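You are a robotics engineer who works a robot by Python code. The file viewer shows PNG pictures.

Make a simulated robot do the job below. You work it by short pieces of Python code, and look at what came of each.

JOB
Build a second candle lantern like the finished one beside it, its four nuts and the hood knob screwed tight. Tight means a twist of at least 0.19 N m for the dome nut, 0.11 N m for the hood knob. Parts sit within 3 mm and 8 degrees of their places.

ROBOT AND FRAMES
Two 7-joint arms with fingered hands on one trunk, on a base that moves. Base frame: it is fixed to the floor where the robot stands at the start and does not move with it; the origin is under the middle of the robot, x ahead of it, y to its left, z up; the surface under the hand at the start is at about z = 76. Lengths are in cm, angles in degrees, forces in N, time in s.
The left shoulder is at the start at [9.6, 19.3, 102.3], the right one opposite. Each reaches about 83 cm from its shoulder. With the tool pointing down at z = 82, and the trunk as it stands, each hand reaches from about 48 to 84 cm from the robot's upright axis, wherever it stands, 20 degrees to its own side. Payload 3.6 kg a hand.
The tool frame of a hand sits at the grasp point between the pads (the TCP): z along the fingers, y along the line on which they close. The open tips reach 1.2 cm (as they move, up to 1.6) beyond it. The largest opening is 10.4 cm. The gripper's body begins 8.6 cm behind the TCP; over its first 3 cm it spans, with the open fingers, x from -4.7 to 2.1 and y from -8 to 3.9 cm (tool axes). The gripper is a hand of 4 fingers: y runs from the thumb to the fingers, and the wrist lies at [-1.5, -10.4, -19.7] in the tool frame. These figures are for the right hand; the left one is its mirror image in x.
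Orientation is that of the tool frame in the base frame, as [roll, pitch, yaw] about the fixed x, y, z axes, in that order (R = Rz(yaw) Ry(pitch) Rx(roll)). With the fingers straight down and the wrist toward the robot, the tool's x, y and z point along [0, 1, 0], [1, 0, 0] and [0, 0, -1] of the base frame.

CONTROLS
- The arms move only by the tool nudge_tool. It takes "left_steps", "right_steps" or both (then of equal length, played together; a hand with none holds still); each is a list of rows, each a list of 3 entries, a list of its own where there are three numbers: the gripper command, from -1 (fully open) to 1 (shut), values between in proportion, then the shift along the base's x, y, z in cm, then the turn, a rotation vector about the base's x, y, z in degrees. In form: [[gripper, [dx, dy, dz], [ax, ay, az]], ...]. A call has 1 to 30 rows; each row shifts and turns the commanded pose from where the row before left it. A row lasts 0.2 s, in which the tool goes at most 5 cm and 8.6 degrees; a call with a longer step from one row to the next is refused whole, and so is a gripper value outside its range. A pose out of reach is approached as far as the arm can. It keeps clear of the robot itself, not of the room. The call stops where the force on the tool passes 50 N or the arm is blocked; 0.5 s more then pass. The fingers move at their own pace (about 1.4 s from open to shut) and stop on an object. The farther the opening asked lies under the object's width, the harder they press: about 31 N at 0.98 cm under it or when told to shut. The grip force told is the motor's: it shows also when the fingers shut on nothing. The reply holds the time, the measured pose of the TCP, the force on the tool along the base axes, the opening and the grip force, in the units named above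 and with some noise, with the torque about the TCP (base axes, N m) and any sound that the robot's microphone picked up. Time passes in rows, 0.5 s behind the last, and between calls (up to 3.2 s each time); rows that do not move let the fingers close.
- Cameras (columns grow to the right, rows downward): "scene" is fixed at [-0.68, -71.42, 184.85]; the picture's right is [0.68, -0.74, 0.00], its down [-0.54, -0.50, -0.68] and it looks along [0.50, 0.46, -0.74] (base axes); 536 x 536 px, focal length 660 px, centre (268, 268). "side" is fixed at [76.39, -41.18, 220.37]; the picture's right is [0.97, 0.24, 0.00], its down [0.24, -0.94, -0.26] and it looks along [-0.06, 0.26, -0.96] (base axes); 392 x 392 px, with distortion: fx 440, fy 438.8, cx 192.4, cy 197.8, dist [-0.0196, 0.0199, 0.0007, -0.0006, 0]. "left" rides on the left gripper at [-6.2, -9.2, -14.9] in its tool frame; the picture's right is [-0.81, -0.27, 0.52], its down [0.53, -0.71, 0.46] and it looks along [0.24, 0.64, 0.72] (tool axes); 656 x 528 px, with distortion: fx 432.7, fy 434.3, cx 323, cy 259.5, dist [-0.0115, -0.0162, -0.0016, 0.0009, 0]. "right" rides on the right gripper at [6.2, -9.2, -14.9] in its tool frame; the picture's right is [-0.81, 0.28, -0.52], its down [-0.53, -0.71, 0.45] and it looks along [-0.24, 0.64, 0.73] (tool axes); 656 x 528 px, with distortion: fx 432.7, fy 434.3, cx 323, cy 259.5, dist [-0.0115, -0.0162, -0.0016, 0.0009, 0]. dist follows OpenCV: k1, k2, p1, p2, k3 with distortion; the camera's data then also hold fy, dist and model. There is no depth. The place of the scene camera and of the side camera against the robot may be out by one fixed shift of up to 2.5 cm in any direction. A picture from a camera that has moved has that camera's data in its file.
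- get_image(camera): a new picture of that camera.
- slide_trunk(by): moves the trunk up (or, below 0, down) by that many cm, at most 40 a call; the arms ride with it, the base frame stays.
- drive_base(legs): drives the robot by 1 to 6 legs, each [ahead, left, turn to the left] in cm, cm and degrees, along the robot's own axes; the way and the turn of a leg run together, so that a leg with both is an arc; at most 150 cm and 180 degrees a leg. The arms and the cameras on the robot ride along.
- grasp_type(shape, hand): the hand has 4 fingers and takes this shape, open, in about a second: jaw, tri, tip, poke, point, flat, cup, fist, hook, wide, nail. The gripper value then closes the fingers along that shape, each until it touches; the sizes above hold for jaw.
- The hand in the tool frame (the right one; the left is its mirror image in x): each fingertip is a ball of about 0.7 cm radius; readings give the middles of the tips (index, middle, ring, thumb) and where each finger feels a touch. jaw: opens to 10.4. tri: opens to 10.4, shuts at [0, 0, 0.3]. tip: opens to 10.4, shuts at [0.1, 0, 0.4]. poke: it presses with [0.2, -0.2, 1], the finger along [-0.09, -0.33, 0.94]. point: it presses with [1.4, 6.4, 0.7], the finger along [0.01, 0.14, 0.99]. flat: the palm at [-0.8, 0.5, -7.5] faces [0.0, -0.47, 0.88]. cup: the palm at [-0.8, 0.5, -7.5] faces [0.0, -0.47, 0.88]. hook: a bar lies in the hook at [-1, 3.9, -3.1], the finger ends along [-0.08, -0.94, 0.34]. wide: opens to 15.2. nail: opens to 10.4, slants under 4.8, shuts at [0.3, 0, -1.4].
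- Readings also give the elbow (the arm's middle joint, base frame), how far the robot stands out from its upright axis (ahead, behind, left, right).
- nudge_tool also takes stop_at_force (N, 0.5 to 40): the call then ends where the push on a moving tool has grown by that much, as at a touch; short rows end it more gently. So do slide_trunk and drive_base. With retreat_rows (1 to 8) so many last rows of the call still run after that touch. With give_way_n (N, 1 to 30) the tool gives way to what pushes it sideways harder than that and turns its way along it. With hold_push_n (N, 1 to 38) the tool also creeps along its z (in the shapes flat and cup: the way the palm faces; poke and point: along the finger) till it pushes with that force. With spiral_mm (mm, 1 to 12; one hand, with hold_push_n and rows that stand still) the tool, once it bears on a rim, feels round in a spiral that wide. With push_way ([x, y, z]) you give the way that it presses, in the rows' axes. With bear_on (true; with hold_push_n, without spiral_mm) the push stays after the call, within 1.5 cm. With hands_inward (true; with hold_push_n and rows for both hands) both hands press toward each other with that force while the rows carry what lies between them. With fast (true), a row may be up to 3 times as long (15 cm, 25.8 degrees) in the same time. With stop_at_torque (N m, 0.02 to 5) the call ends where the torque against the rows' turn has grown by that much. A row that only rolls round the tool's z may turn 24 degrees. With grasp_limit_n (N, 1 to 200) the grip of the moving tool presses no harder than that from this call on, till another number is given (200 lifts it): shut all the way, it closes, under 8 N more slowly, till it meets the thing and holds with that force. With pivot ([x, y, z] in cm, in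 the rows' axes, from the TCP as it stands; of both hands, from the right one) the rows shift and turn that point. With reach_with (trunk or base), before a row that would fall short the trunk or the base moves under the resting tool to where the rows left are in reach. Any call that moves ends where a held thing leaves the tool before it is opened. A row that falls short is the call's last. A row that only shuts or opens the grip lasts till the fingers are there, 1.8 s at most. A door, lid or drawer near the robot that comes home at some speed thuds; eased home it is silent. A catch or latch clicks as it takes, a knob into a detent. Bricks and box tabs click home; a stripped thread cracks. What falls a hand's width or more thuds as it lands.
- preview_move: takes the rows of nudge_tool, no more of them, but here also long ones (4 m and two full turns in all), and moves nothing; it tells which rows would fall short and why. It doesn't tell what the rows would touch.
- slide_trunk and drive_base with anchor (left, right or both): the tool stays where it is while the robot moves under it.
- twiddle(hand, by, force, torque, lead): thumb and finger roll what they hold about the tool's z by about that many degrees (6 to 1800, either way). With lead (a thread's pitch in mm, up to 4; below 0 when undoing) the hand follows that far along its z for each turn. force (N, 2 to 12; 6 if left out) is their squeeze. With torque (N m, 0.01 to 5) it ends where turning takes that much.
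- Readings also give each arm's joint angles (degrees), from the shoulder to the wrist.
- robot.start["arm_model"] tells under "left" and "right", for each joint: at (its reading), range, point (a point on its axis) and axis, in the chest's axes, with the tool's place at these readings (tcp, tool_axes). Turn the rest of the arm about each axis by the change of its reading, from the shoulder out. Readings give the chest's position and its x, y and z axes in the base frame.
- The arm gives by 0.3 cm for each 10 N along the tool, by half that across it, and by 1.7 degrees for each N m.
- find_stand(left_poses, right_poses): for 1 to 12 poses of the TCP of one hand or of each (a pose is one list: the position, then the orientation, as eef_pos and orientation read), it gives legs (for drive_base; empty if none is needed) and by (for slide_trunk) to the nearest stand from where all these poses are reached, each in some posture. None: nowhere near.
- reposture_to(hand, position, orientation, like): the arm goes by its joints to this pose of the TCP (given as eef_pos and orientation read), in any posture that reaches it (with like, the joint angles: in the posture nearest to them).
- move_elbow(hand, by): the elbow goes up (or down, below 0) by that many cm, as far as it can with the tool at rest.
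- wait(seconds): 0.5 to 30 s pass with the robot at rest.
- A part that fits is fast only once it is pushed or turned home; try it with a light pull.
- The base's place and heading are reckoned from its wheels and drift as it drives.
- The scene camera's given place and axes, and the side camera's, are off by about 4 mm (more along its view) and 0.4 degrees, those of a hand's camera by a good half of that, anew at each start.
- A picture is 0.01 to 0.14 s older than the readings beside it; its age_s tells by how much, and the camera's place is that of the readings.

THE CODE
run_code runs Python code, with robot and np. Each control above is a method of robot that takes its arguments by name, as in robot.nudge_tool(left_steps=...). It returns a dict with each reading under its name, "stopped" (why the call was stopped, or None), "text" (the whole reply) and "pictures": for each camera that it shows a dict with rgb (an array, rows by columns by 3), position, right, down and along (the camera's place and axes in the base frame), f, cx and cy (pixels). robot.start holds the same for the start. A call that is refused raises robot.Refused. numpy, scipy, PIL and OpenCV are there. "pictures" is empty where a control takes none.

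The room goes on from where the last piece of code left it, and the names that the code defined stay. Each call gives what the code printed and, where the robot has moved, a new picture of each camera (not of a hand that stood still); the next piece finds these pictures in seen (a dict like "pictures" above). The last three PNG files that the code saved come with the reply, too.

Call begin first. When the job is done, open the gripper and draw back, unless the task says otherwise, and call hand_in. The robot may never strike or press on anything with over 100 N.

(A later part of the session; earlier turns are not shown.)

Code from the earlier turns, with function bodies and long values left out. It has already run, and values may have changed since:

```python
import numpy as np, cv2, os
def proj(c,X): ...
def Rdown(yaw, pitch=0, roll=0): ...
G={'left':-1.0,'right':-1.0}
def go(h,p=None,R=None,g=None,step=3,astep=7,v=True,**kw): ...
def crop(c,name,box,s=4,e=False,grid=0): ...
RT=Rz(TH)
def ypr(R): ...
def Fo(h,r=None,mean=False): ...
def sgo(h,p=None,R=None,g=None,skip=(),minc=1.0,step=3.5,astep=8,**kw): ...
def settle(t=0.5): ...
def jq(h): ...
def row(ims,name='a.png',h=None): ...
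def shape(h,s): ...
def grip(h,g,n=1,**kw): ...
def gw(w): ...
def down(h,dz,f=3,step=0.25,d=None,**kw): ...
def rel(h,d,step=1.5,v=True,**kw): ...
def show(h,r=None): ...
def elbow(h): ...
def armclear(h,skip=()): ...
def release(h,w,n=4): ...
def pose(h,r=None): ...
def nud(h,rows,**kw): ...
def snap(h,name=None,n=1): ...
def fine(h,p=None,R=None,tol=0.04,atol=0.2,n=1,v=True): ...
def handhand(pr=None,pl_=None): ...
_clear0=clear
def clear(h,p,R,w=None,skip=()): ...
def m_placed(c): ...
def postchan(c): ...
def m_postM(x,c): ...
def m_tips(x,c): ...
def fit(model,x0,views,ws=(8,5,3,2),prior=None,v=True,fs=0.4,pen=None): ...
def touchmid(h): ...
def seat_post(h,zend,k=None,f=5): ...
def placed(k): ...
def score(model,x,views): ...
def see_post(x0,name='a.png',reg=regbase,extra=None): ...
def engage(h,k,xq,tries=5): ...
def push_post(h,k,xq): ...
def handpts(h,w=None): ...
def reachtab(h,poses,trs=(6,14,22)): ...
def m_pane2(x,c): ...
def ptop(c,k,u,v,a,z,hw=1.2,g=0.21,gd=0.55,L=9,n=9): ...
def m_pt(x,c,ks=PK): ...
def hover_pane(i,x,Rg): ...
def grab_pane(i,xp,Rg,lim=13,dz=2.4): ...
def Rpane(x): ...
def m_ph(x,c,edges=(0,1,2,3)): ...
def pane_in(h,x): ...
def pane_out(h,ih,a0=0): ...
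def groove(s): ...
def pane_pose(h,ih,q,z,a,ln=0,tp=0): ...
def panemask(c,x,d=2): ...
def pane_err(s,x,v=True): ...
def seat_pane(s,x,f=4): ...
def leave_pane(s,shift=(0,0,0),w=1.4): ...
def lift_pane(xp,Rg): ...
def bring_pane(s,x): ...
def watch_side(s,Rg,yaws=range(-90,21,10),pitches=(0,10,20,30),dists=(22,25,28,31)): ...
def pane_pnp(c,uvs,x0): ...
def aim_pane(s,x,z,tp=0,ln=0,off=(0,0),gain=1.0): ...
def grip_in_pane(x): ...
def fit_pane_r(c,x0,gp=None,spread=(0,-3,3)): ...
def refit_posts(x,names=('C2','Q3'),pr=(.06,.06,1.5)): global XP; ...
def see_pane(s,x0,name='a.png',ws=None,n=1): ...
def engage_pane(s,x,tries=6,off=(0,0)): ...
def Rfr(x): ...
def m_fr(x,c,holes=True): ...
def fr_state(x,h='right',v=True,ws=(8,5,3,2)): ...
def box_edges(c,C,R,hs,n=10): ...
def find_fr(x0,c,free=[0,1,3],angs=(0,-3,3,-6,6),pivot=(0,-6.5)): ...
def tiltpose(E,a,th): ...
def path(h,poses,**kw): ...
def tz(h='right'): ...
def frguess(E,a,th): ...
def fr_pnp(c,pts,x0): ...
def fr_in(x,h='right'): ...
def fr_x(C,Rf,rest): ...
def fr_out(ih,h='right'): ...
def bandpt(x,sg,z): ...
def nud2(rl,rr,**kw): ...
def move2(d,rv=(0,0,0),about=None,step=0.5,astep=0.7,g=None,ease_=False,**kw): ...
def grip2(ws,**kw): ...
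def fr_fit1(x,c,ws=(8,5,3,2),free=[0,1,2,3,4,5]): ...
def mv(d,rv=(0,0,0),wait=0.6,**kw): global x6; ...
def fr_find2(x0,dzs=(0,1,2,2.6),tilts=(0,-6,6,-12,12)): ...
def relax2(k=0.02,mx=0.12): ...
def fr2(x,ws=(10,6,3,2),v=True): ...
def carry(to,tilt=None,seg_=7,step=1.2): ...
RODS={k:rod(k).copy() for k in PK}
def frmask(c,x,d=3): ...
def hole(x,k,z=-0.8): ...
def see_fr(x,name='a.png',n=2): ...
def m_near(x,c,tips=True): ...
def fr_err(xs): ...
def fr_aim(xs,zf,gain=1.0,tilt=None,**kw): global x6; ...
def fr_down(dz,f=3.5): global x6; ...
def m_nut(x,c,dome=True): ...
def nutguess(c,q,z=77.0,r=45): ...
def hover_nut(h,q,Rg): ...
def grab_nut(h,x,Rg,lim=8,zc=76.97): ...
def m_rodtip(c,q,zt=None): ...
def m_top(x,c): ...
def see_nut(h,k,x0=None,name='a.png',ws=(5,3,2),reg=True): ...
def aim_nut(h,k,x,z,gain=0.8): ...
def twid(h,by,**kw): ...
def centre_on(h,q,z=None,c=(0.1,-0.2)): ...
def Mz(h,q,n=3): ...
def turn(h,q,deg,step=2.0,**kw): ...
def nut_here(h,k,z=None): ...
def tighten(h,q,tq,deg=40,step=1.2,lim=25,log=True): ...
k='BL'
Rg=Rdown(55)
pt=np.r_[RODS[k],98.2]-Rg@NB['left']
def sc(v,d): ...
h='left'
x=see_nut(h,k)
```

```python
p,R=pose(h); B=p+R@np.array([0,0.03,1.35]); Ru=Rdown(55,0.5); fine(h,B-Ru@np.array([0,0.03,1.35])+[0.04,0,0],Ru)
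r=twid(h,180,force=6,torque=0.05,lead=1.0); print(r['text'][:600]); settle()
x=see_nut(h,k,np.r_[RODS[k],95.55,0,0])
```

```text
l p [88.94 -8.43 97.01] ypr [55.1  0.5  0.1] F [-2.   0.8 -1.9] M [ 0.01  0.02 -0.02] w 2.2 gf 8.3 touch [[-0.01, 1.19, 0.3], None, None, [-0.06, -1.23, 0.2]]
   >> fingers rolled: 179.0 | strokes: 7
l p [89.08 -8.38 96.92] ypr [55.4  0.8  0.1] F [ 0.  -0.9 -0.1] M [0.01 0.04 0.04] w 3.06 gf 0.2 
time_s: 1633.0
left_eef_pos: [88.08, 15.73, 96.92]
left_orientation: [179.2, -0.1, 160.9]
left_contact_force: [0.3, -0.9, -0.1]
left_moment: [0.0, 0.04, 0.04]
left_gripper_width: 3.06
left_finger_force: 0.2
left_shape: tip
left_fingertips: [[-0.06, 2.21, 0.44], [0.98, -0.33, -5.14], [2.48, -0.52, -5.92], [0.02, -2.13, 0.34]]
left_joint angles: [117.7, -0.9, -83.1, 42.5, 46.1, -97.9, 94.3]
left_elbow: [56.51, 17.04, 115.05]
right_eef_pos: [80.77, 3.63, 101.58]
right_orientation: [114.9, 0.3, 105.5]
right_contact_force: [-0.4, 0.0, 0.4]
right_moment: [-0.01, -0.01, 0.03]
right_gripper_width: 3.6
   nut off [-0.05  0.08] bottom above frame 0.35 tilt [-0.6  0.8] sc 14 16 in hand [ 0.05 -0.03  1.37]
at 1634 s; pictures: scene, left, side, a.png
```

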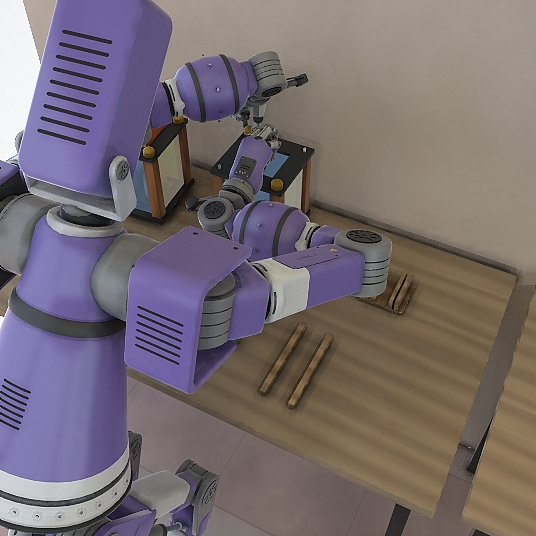

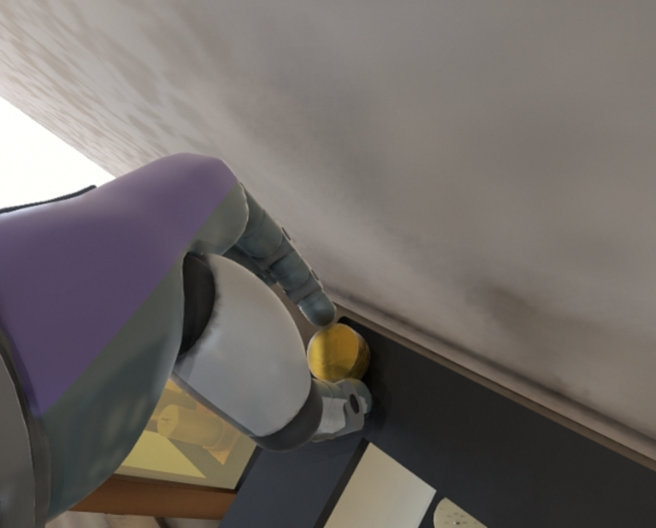

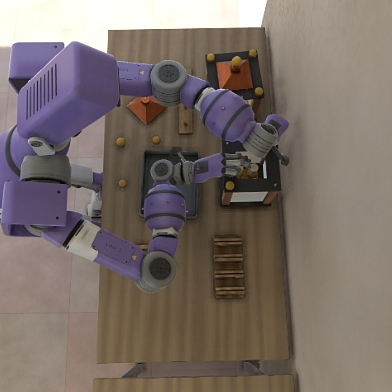

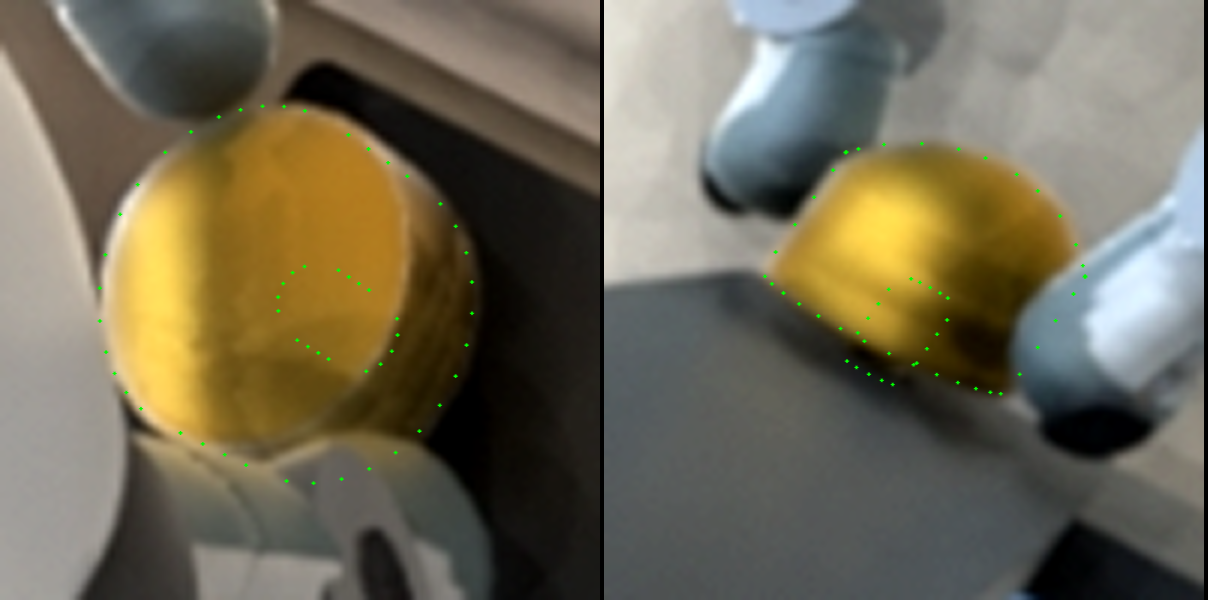

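```python
for i in range(2):
    r=twid(h,360,force=6,torque=0.05,lead=1.0); settle()
    x=see_nut(h,k,x)
    if 'torque' in r['text'].lower() or r['stopped']: print(r['text']); break
```

```text
>> fingers rolled: 358.0 | strokes: 11
l p [89.16 -8.42 96.95] ypr [55.4  0.8  0.1] F [-0.2  0.4  0. ] M [ 0.03 -0.01  0.03] w 3.06 gf 0.0 
   nut off [-0.02  0.08] bottom above frame 0.22 tilt [-2.   1.8] sc 15 20 in hand [ 0.11 -0.02  1.53]
   >> fingers rolled: 359.0 | strokes: 11
l p [88.96 -8.45 96.62] ypr [55.4  0.8  0.1] F [0.3 0.1 0.2] M [0.04 0.02 0.02] w 3.19 gf 0.1 
   nut off [-0.01  0.07] bottom above frame 0.1 tilt [-0.6  1.2] sc 15 18 in hand [-0.05  0.12  1.32]
at 1684 s; pictures: scene, side, a.png
```

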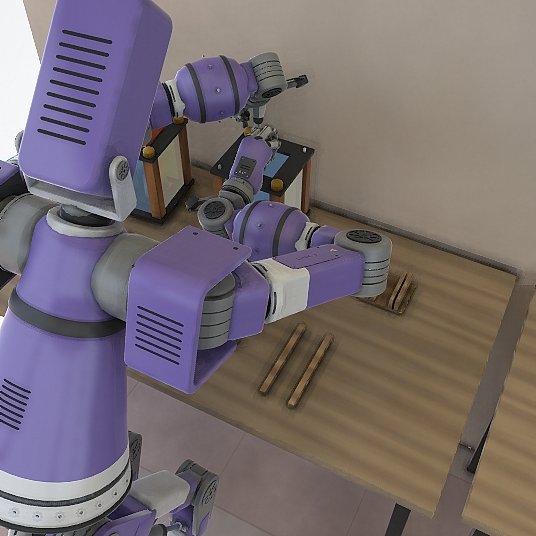

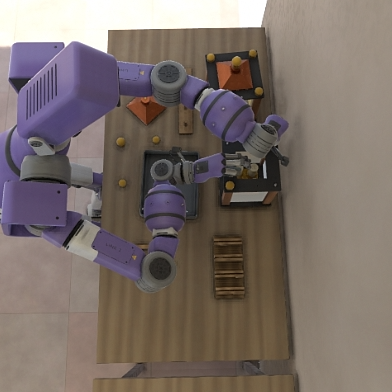

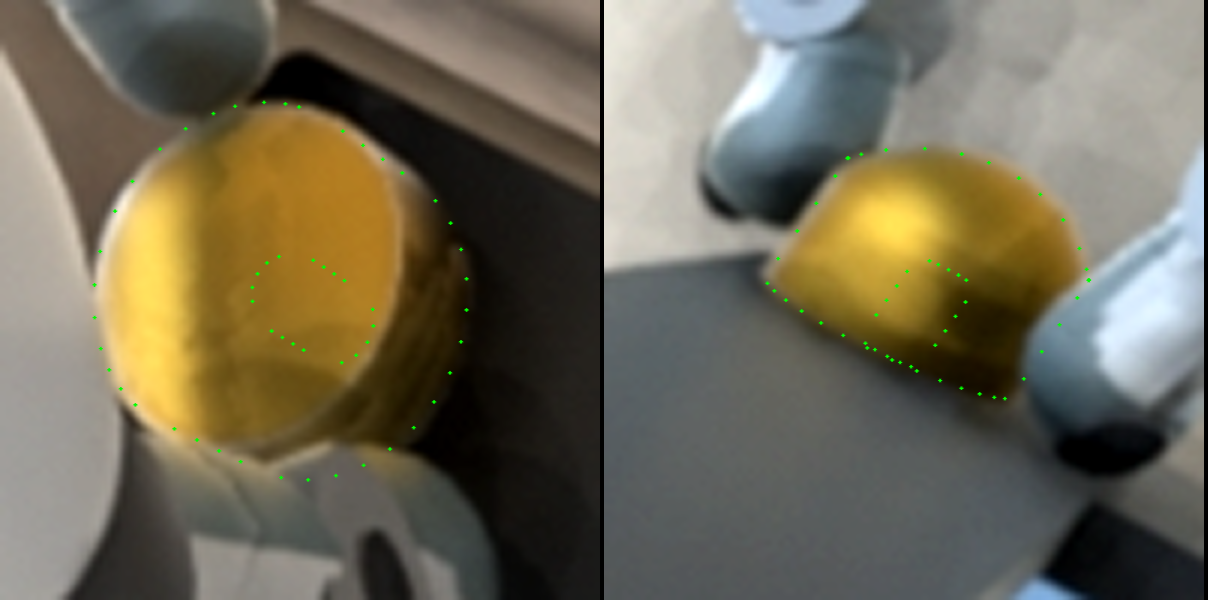

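```python
for i in range(3): settle()
show(h)
r=twid(h,330,force=6,torque=0.04); settle(); print(jq(h),clear(h,*pose(h),skip=('rBL','lan')))
x=see_nut(h,k,x)
```

```text
l p [88.96 -8.45 96.62] ypr [55.4  0.8  0.1] F [-0.4 -0.1 -0.2] M [0.   0.   0.04] w 2.87 gf 0.1 
   >> fingers rolled: 38.0 | strokes: 1 | stopped: the twist at the wrist rose to the torque asked for
l p [88.96 -8.44 96.62] ypr [55.4  0.8  0.1] F [ 0.3 -0.2  0.1] M [0.01 0.04 0.04] w 2.31 gf 0.1 touch [None, None, None, [0.35, -2.53, 1.31]]
[117.4  -1.  -83.2  42.4  46.  -97.8  94.4] (2.0, 'wall')
   nut off [-0.02  0.04] bottom above frame 0.09 tilt [-0.8  1.7] sc 12 26 in hand [-0.06  0.08  1.33]
at 1691 s; pictures: scene, side, a.png
```

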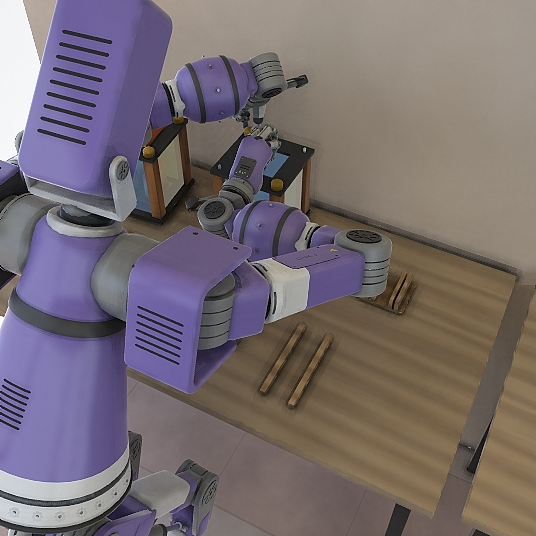

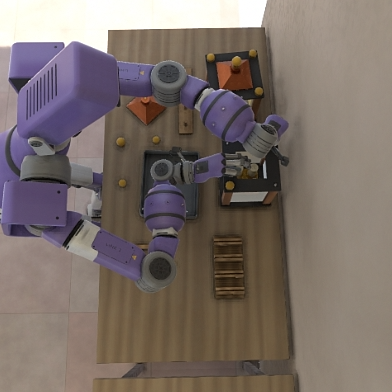

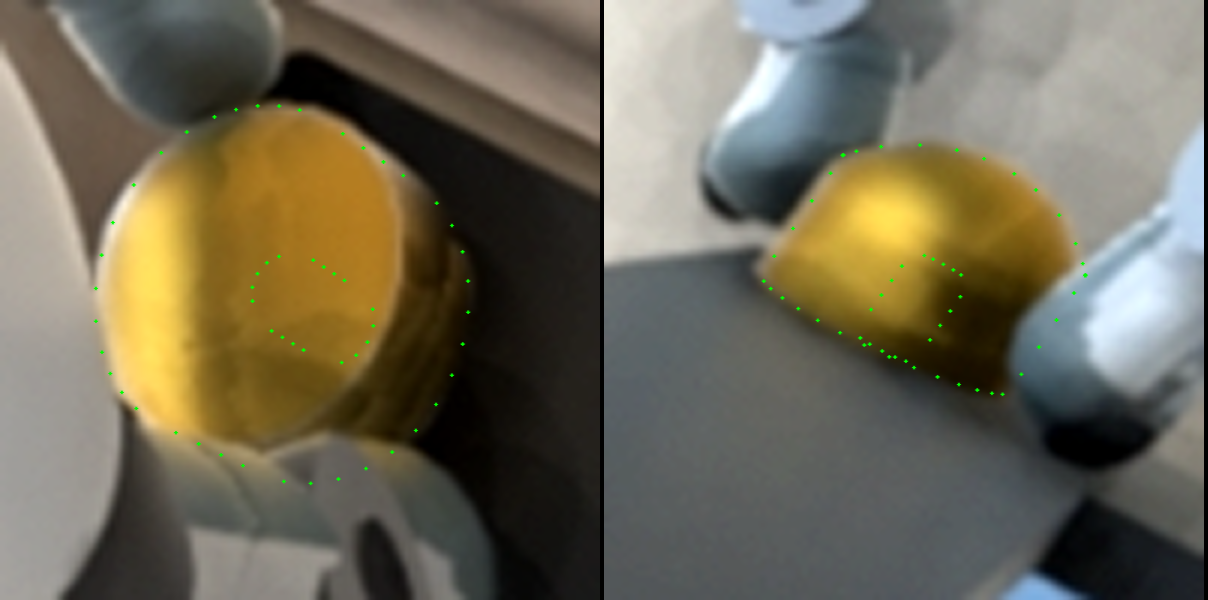

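```python
p,R=pose(h); G[h]=gw(3.1); fine(h,p+[0.05,0.03,0.17],Rdown(55.4,0)); settle(); show(h)
r=twid(h,330,force=6,torque=0.04); settle(); print(jq(h),clear(h,*pose(h),skip=('rBL','lan')))
x=see_nut(h,k,x)
```

```text
l p [89.11 -8.38 96.82] ypr [55.4  0.1 -0.1] F [-0.6  0.3 -0.3] M [ 0.   -0.02  0.02] w 2.71 gf 0.2 
l p [89.11 -8.38 96.82] ypr [55.4  0.1 -0.1] F [-0.3  0.3  0.3] M [0.   0.01 0.01] w 2.76 gf 0.1 
   >> fingers rolled: 192.0 | strokes: 5 | stopped: the twist at the wrist rose to the torque asked for
l p [89.2  -8.36 96.85] ypr [55.3  0.2 -0.1] F [-0.2  0.  -0.2] M [ 0.02  0.03 -0.01] w 2.39 gf 0.0 
[117.6  -0.9 -82.7  42.   46.4 -97.6  93.9] (1.7, 'wall')
   nut off [-0.08  0.1 ] bottom above frame 0.03 tilt [1.3 1.1] sc 16 26 in hand [ 0.17 -0.1   1.62]
at 1705 s; pictures: scene, side, a.png
```

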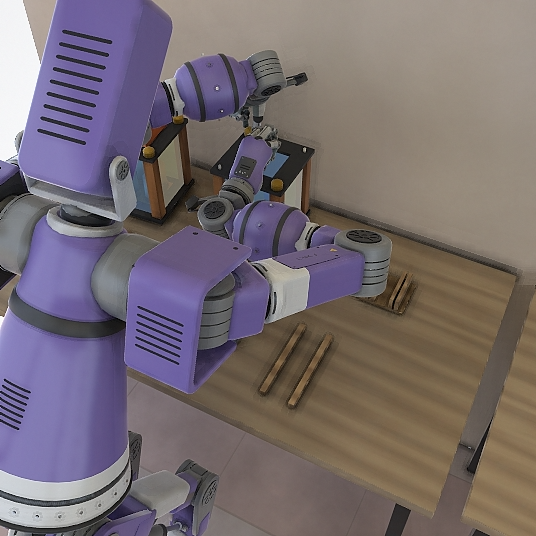

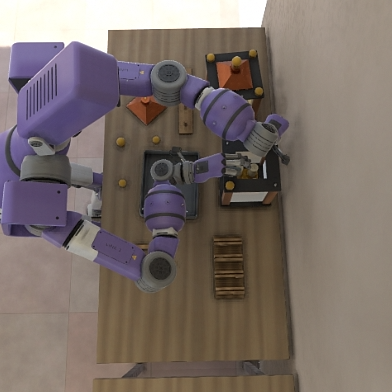

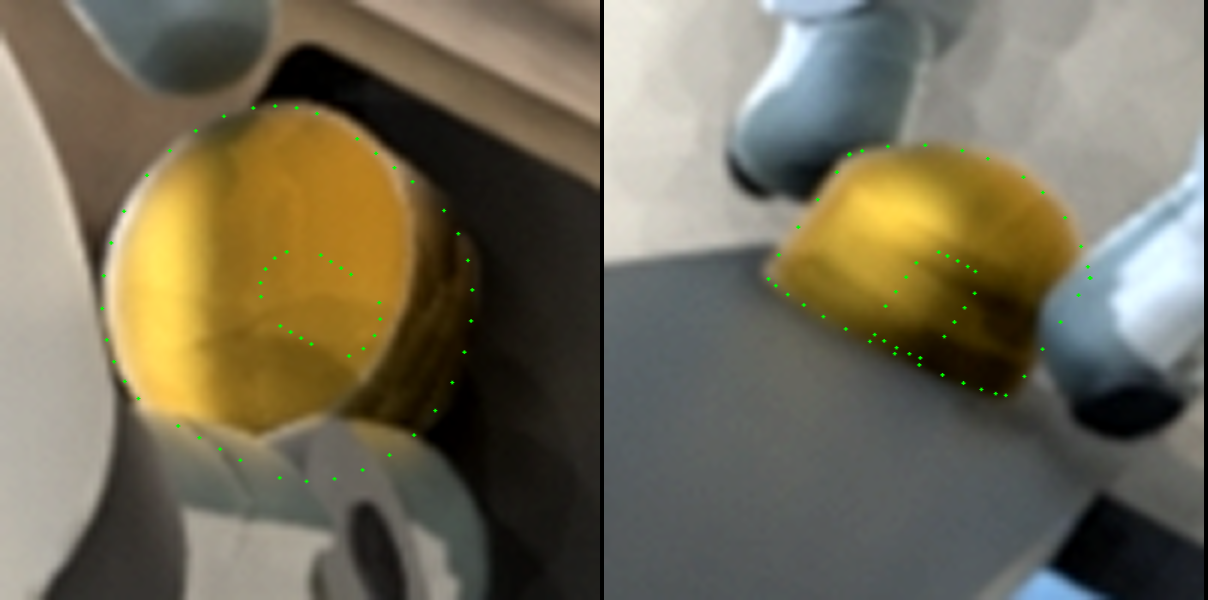

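```python
G[h]=gw(3.1); p,R=pose(h); fine(h,p+[-0.12,-0.05,-0.1],R); settle(); show(h)
r=twid(h,200,force=6,torque=0.05); settle(); print(jq(h),clear(h,*pose(h),skip=('rBL','lan')))
x=see_nut(h,k,x)
```

```text
l p [89.04 -8.37 96.74] ypr [55.3  0.2 -0.1] F [ 0.3 -0.7 -0.5] M [-0.02  0.01  0.01] w 2.88 gf 0.0 
l p [89.04 -8.37 96.74] ypr [55.3  0.2 -0.1] F [-0.1 -0.  -0. ] M [-0.01 -0.02  0.02] w 2.88 gf 0.0 
   >> fingers rolled: 35.0 | strokes: 1 | stopped: the twist at the wrist rose to the torque asked for
l p [89.08 -8.29 96.86] ypr [55.3  0.2 -0.1] F [-0.2  0.4 -0. ] M [-0.01  0.01 -0.01] w 2.14 gf 0.1 
[117.5  -0.7 -82.6  42.8  46.3 -97.9  94.3] (1.8, 'wall')
   nut off [-0.05  0.09] bottom above frame 0.03 tilt [0.7 0.9] sc 15 23 in hand [ 0.01 -0.08  1.63]
at 1712 s; pictures: scene, side, a.png
```

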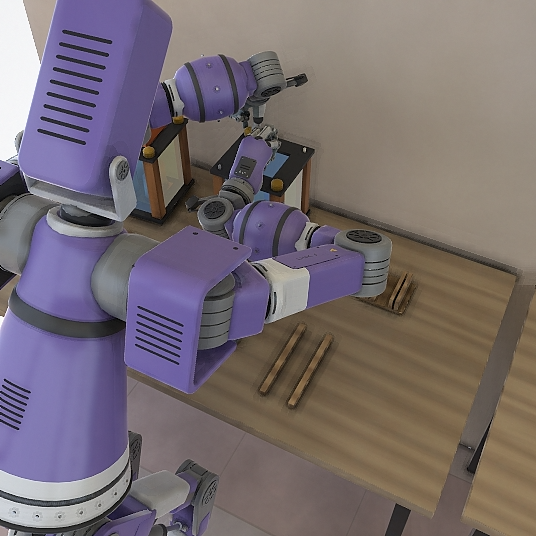

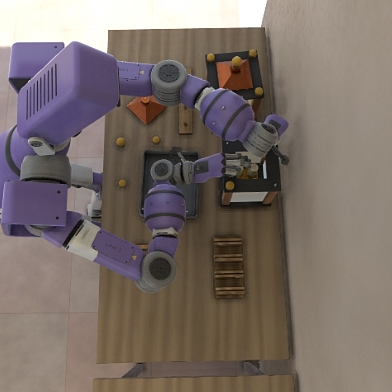

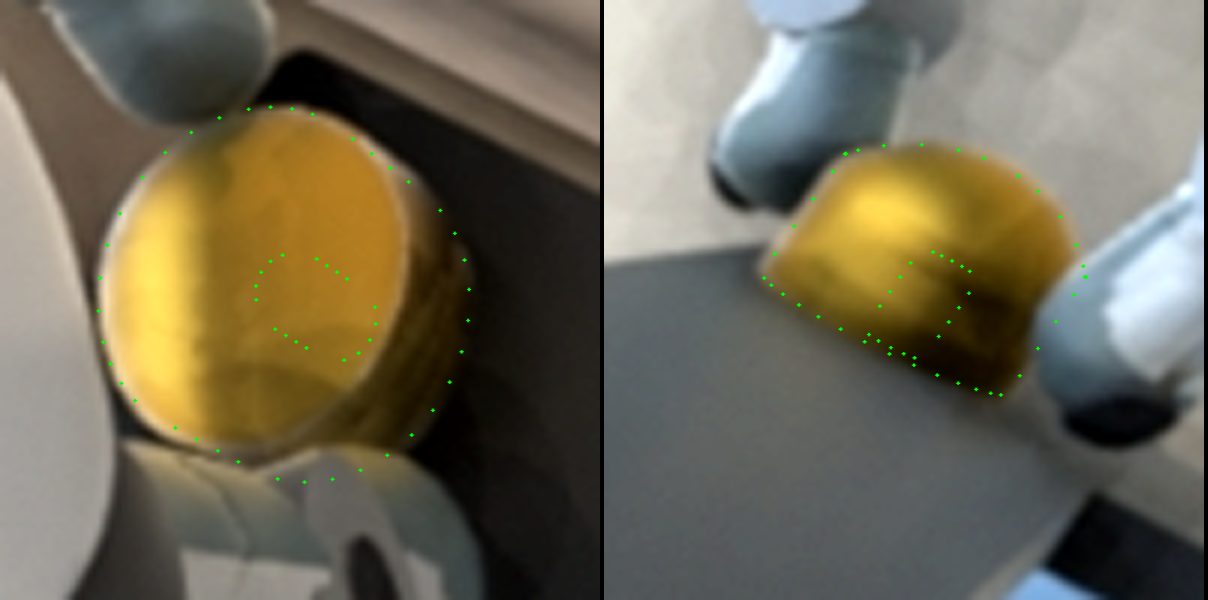

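```python
release(h,3.4); p,R=pose(h); rel(h,[0,0,3],1.0); sgo(h,[84,-4.5,101.5],Rdown(55)); print(handhand())
shape(h,'tri'); grip(h,gw(3.6),3); settle(); show(h)
Rg=Rdown(58); 
sgo(h,np.r_[RODS[k],99.3],Rg,skip=('rBL',),step=1.5,stop_at_force=4); settle(); qn=nut_here(h,k); print(qn,jq(h))
for y in(58,45,35,28): print(y,_clear0(h,np.r_[qn,96.72],Rdown(y),2.4,('rBL','lan')),_clear0(h,np.r_[qn,96.72],Rdown(y),3.6,('rBL','lan')))
```

```text
l p [89.08 -8.29 96.86] ypr [55.3  0.2 -0.1] F [-0.2  0.1 -0.2] M [-0.01 -0.04  0.  ] w 3.53 gf 0.0 
l p [89.04 -8.36 99.82] ypr [55.4  0.2 -0.1] F [0.4 0.2 0.9] M [ 0.02  0.01 -0.01] w 3.53 gf 0.1 
l p [ 84.01  -4.52 101.57] ypr [55.  -0.1 -0.1] F [-0.   0.3  0.5] M [-0.04  0.01  0.01] w 3.54 gf 0.0 
7.7
l p [ 84.02  -4.53 101.59] ypr [55.  -0.1 -0.1] F [-0.2 -0.   0.3] M [ 0.03  0.02 -0.01] w 3.6 gf 0.1 
l p [89.07 -8.44 99.25] ypr [58.  -0.   0.1] F [-0.1 -0.7 -0.7] M [-0.01 -0.05 -0.01] w 3.62 gf 0.0 
   nut [-0.05  0.13] cam shift [ 0.04 -0.    0.02]
[89.06 -8.31] [121.5  -3.5 -84.4  36.9  50.  -98.9  93.3]
58 (1.8, 'wall') (1.6, 'wall')
45 (1.2, 'wall') (0.9, 'wall')
35 (0.8, 'wall') (0.4, 'wall')
28 (0.6, 'wall') (0.2, 'wall')
at 1723 s; pictures: scene, left, side
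```

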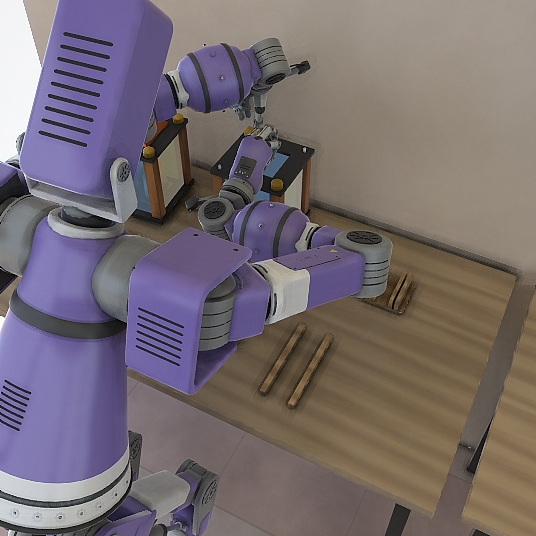

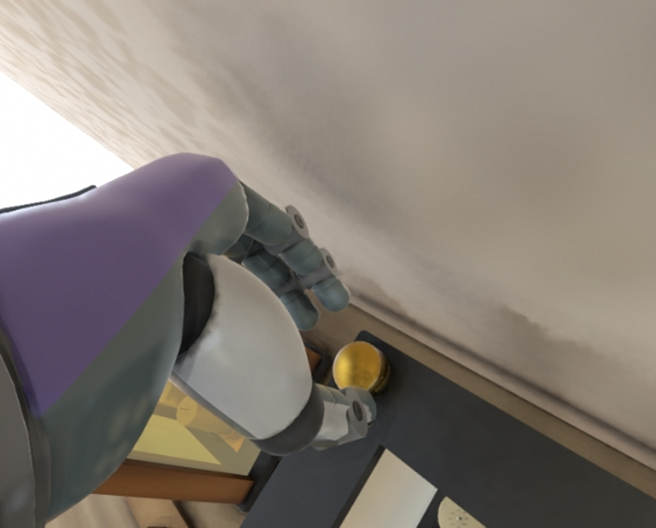

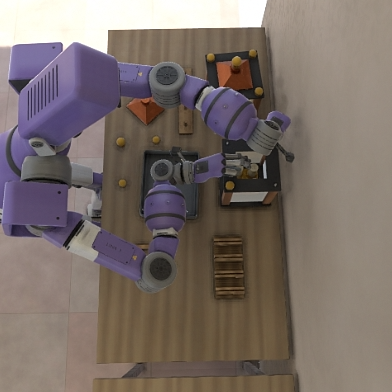

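```python
qn=np.array([89.06,-8.35])
go(h,np.r_[qn,96.72]-Rg@np.array([0,-0.05,0]),Rg,step=0.25,stop_at_force=2.5); settle(); show(h)
a0=snap('right','U4',2)
r=tighten(h,qn,0.27,deg=22)
a1=snap('right','U5',2); uv=proj(a1,np.r_[qn,96])[0]
row([crop(c,None,[uv[0]-50,uv[1]-50,uv[0]+50,uv[1]+50],6,True) for c in(a0,a1)],'a.png')
```

```text
l p [89.07 -8.32 96.7 ] ypr [58.  -0.   0.1] F [0.1 0.3 1.9] M [-0.01 -0.02  0.03] w 3.62 gf 0.1 touch [None, None, None, [-0.4, -2.81, 1.18]]
l p [89.07 -8.32 96.7 ] ypr [58.  -0.   0.1] F [ 0.3 -0.1 -0.1] M [-0.04  0.01 -0.01] w 3.62 gf 0.0 
l p [89.05 -8.34 96.65] ypr [57.9 -0.   0.1] F [-3.8  0.3 -0.2] M [0.11 0.04 0.05] w 1.42 gf 24.6 touch [[-0.71, 1.11, 0.34], [0.41, 1.25, 0.87], None, [-0.19, -1.28, 0.3]]
turned -21.5 stopped None M0 -0.02 0.027 M end [ 0.16 -0.07  0.15] F [-1.9  2.7 -0.9]
   held 0.16
l p [88.97 -8.27 96.61] ypr [36.5  0.   0.1] F [-1.9  1.7  0.3] M [ 0.21 -0.06  0.17] w 1.4 gf 25.0 touch [[-0.63, 1.12, 0.4], [0.4, 1.05, 0.85], None, [-0.17, -1.27, 0.16]]
at 1738 s; pictures: scene, left, side, a.png
```

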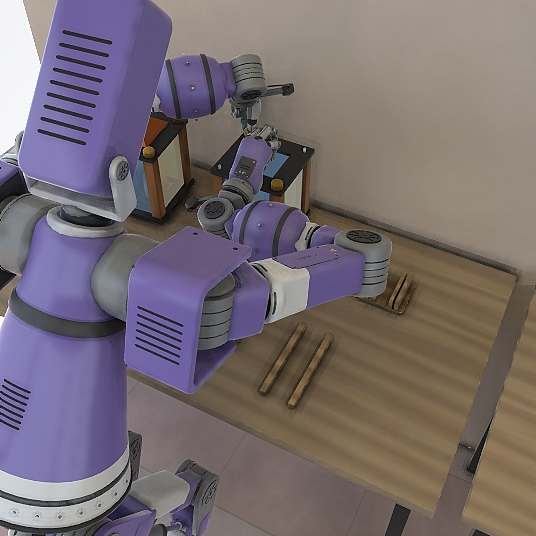

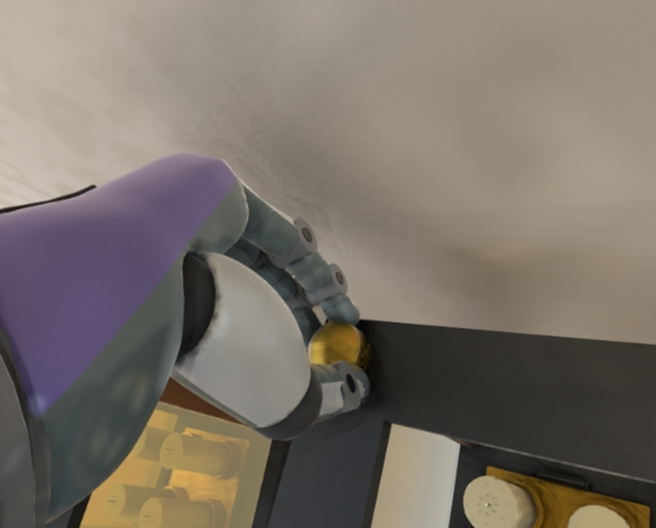

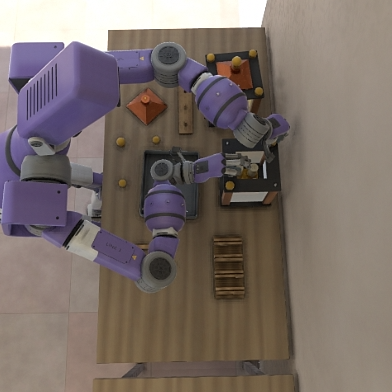

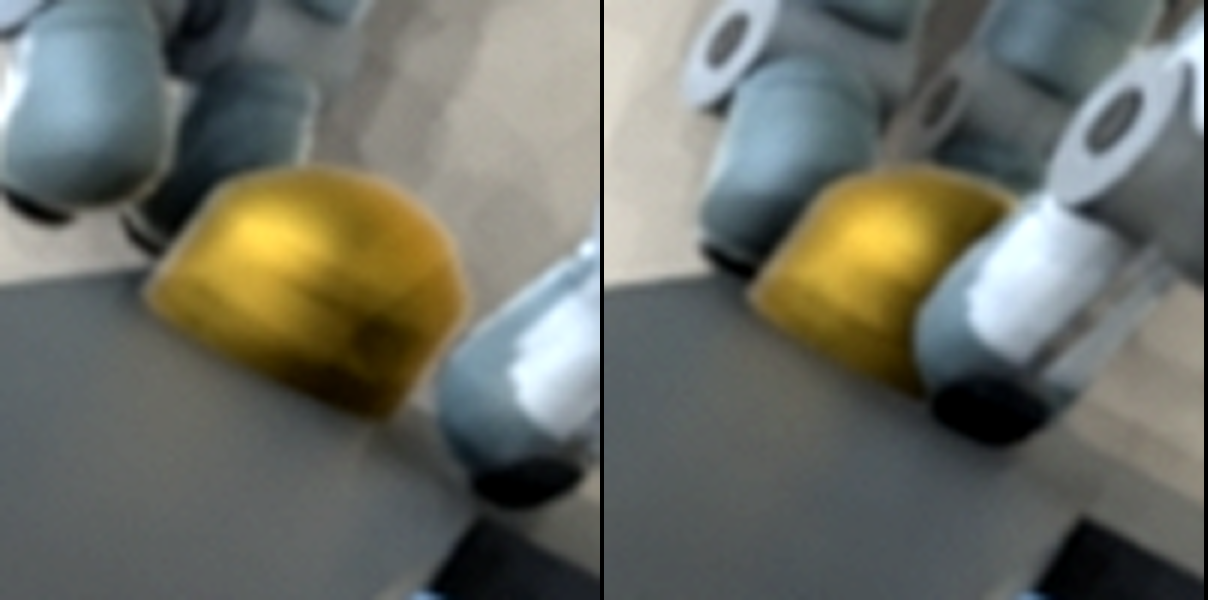

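```python
def restroke(h,q,yaw,z,w=3.0):
    release(h,w); p,R=pose(h); rel(h,[0,0,0.25],v=False); turn(h,q,yaw-ypr(R)[0],3.0,stop_at_force=4); Rg=Rdown(yaw)
    fine(h,np.r_[q,z]-Rg@np.array([0,-0.05,0]),Rg); settle(); show(h)
qn=np.array([89.0,-8.33])
restroke(h,qn,58,96.74)
r=tighten(h,qn,0.27,deg=22)
```

```text
l p [89.   -8.32 96.65] ypr [36.4  0.  -0. ] F [-0.3  0.2  0.2] M [-0.01  0.    0.  ] w 3.24 gf 0.1 
l p [89.   -8.32 96.73] ypr [58.  -0.1  0. ] F [ 1.  -1.2 -0.2] M [-0.01 -0.03  0.01] w 3.24 gf 0.1 
l p [89.   -8.32 96.73] ypr [58.  -0.1  0. ] F [ 0.1 -0.  -0.1] M [-0.02 -0.   -0.02] w 3.24 gf 0.0 
l p [89.01 -8.37 96.66] ypr [57.9 -0.3 -0. ] F [ 0.4 -2.6 -0.1] M [ 0.    0.01 -0.05] w 1.46 gf 25.8 touch [[-0.6, 0.97, 0.28], [0.72, 1.01, 0.34], None, [0.01, -1.21, 0.2]]
turned -21.4 stopped None M0 -0.015 -0.065 M end [ 0.14 -0.2   0.16] F [-1.9  1.6  0. ]
   held 0.122
l p [88.96 -8.35 96.61] ypr [36.5 -0.2 -0. ] F [-2.8  1.4  0.7] M [ 0.04 -0.18  0.07] w 1.33 gf 24.8 touch [[-0.82, 1.09, 0.57], [0.5, 0.89, 0.27], None, [-0.01, -1.35, 0.21]]
at 1758 s; pictures: scene, side
```

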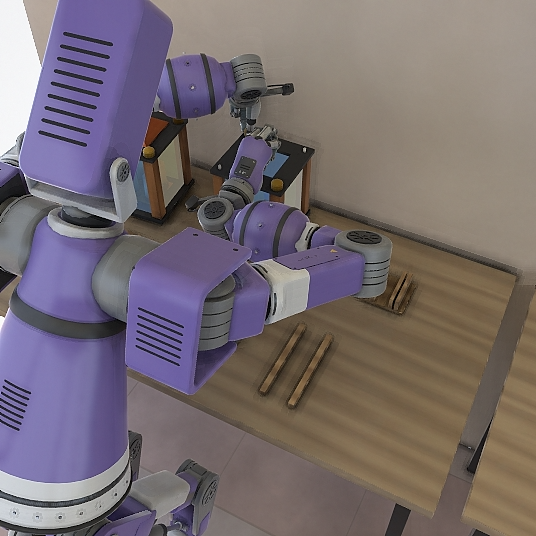

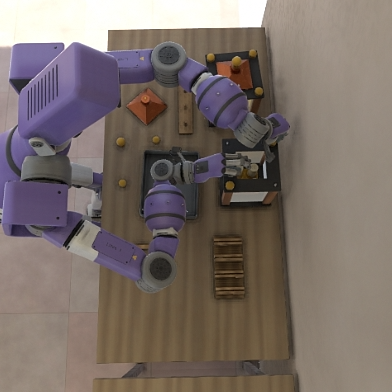

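```python
for i in range(4):
    r=settle(0.5); print(r['left_fingertips'],(RT.T@np.array(r['left_moment'])).round(2),r['left_gripper_width'],r['left_finger_force'],r['left_touch'])
a=snap('left','U2',2); b=snap('right','U3',2); ims=[]
for c in(a,b):
    uv=proj(c,np.r_[qn,96.5])[0]; ims.append(crop(c,None,[uv[0]-75,uv[1]-85,uv[0]+75,uv[1]+65],4,True))
row(ims,'a.png')
```

```text
[[-0.98, 1.42, 0.37], [0.81, 1.18, 0.38], [2.49, -0.35, -6.45], [0.04, -1.67, 0.28]] [-0.01 -0.08  0.11] 1.33 25.3 [[-0.92, 1.04, 0.5], [0.42, 0.88, 0.24], None, [-0.13, -1.46, 0.23]]
[[-0.98, 1.42, 0.37], [0.81, 1.18, 0.38], [2.49, -0.35, -6.45], [0.04, -1.67, 0.28]] [ 0.02 -0.1   0.06] 1.33 24.9 [[-0.96, 1.07, 0.47], [0.5, 0.9, 0.29], None, [-0.14, -1.4, 0.24]]
[[-0.98, 1.42, 0.37], [0.81, 1.18, 0.38], [2.49, -0.35, -6.45], [0.04, -1.67, 0.28]] [ 0.03 -0.09  0.05] 1.33 25.1 [[-0.93, 1.06, 0.54], [0.49, 0.88, 0.28], None, [-0.02, -1.44, 0.21]]
[[-0.98, 1.42, 0.37], [0.81, 1.18, 0.38], [2.49, -0.35, -6.45], [0.04, -1.67, 0.28]] [ 0.03 -0.08  0.03] 1.33 25.4 [[-0.9, 1.05, 0.44], [0.51, 0.88, 0.33], None, [-0.14, -1.33, 0.26]]
at 1760 s; pictures: scene, side, a.png
```

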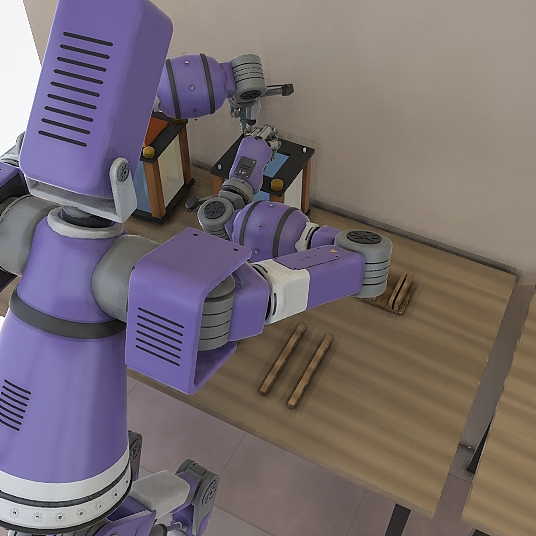

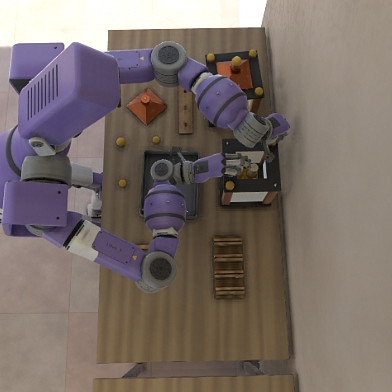

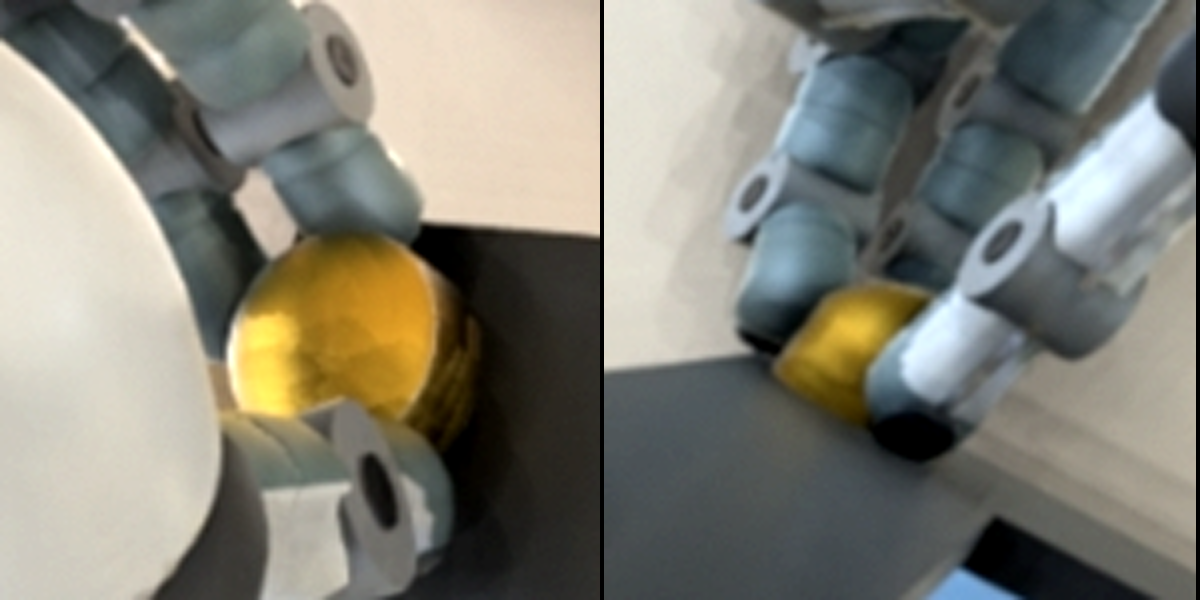

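```python
def logturn(h,q,n,step=2.5,lim=0.27):
    for i in range(n):
        r=turn(h,q,-step,1.25); M=RT.T@np.array(r[h+'_moment']); F=Fo(h,r)
        print(ypr(pose(h)[1])[0].round(1),'M',M.round(2),'F',F.round(1),r[h+'_gripper_width'],[t[:2] for i,t in enumerate(r[h+'_fingertips']) if i!=2])
        if M[2]>lim: break
print([ (y,_clear0(h,np.r_[qn,96.7],Rdown(y),1.5,('rBL','lan'))) for y in(36,30,24,18)])
logturn(h,qn,5)
a2=snap('left','U4',2); ims=[]
for c in(a,a2):
    uv=proj(c,np.r_[qn,96.5])[0]; ims.append(crop(c,None,[uv[0]-50,uv[1]-50,uv[0]+50,uv[1]+50],6,True))
row(ims,'a.png')
```

```text
[(36, (1.3, 'wall')), (30, (1.1, 'wall')), (24, (1.0, 'wall')), (18, (1.0, 'wall'))]
34.1 M [ 0.07 -0.13  0.08] F [-3.   0.5  0. ] 1.33 [[-0.98, 1.42], [0.85, 1.16], [-0.22, -1.66]]
31.6 M [ 0.14 -0.2   0.11] F [-4.4  2.6  0.1] 1.29 [[-0.98, 1.42], [0.92, 1.11], [-0.22, -1.66]]
29.2 M [ 0.09 -0.18  0.09] F [-5.2  2.7  0.6] 1.4 [[-0.8, 1.42], [1.04, 0.96], [-0.22, -1.66]]
26.8 M [ 0.11 -0.2   0.17] F [-4.1  3.4 -0.1] 1.28 [[-0.96, 1.32], [0.96, 0.98], [-0.26, -1.73]]
24.3 M [ 0.08 -0.15  0.19] F [-4.2  2.7 -0.5] 1.32 [[-0.96, 1.32], [0.96, 0.98], [-0.22, -1.74]]
at 1764 s; pictures: scene, left, side, a.png
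```

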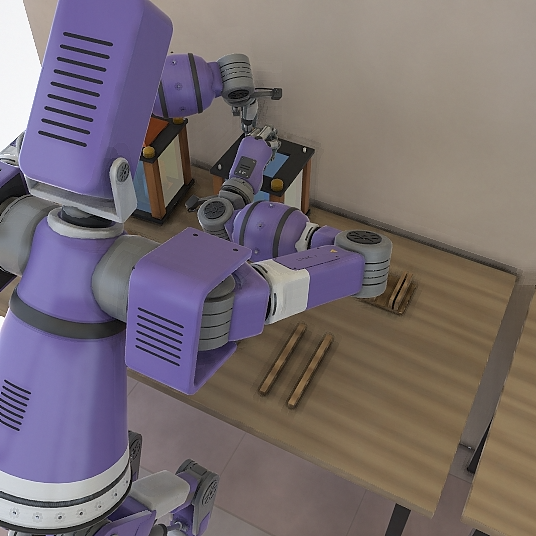

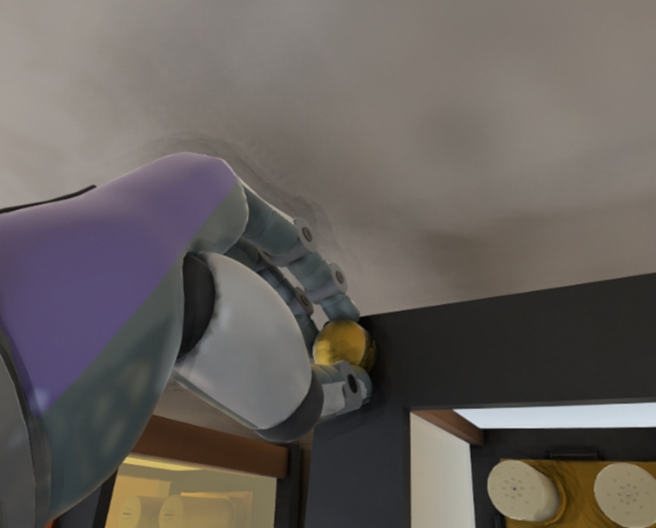

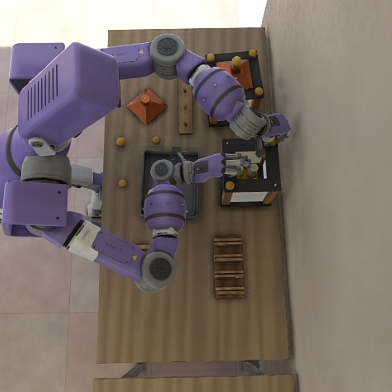

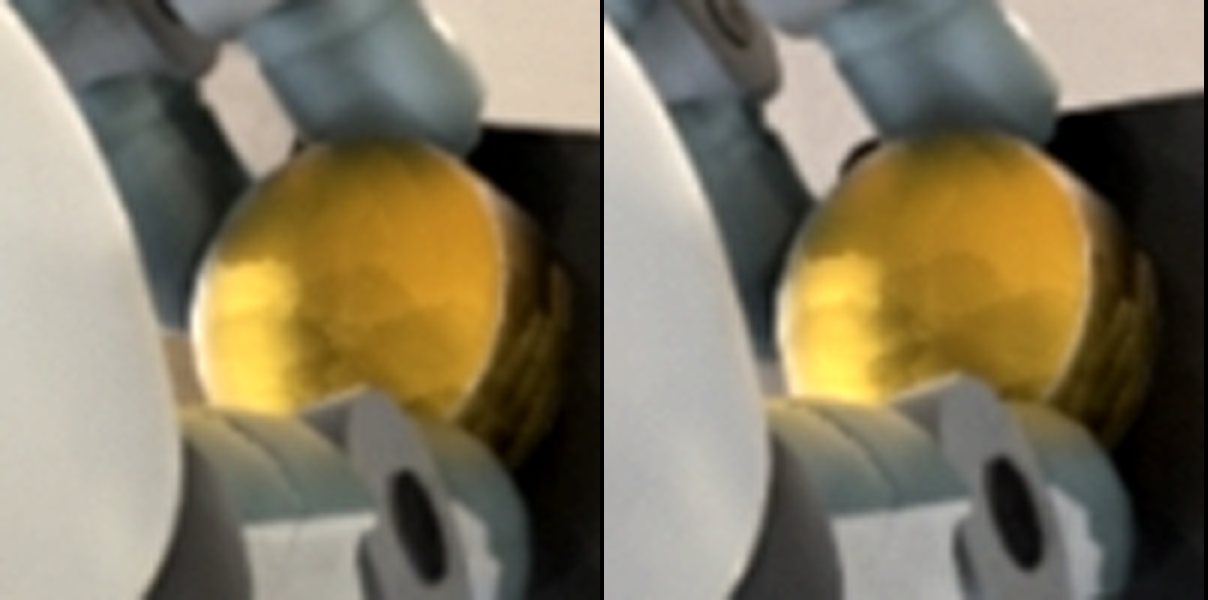

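```python
print(Mz(h,qn,2))
release(h,2.9); print(clear(h,*pose(h),skip=('rBL','lan')))
rel(h,[0,0,0.3],v=False); turn(h,qn,34,3.0,stop_at_force=4); settle(); show(h)
x=see_nut(h,k,np.r_[RODS[k],95.23,0,0]); q2=nut_here(h,k); print(q2)
```

```text
0.22978172582564926
l p [88.97 -8.09 96.56] ypr [24.4  0.2  0.1] F [-0.8 -0.7  1.9] M [-0.03  0.07  0.05] w 2.73 gf 0.0 touch [None, None, None, [-0.42, -2.46, 1.21]]
(0.5, 'wall')
l p [88.86 -8.22 96.91] ypr [58.2  0.2  0.1] F [-0.1  0.   0.2] M [ 0.01  0.02 -0.03] w 2.85 gf 0.1 
   nut off [-0.07  0.12] bottom above frame 0.0 tilt [1.9 0.7] sc 14 27 in hand [-0.18 -0.01  1.7 ]
   nut [-0.08  0.12] cam shift [ 0.04  0.03 -0.08]
[89.03 -8.31]
at 1773 s; pictures: scene, left, side, a.png
```

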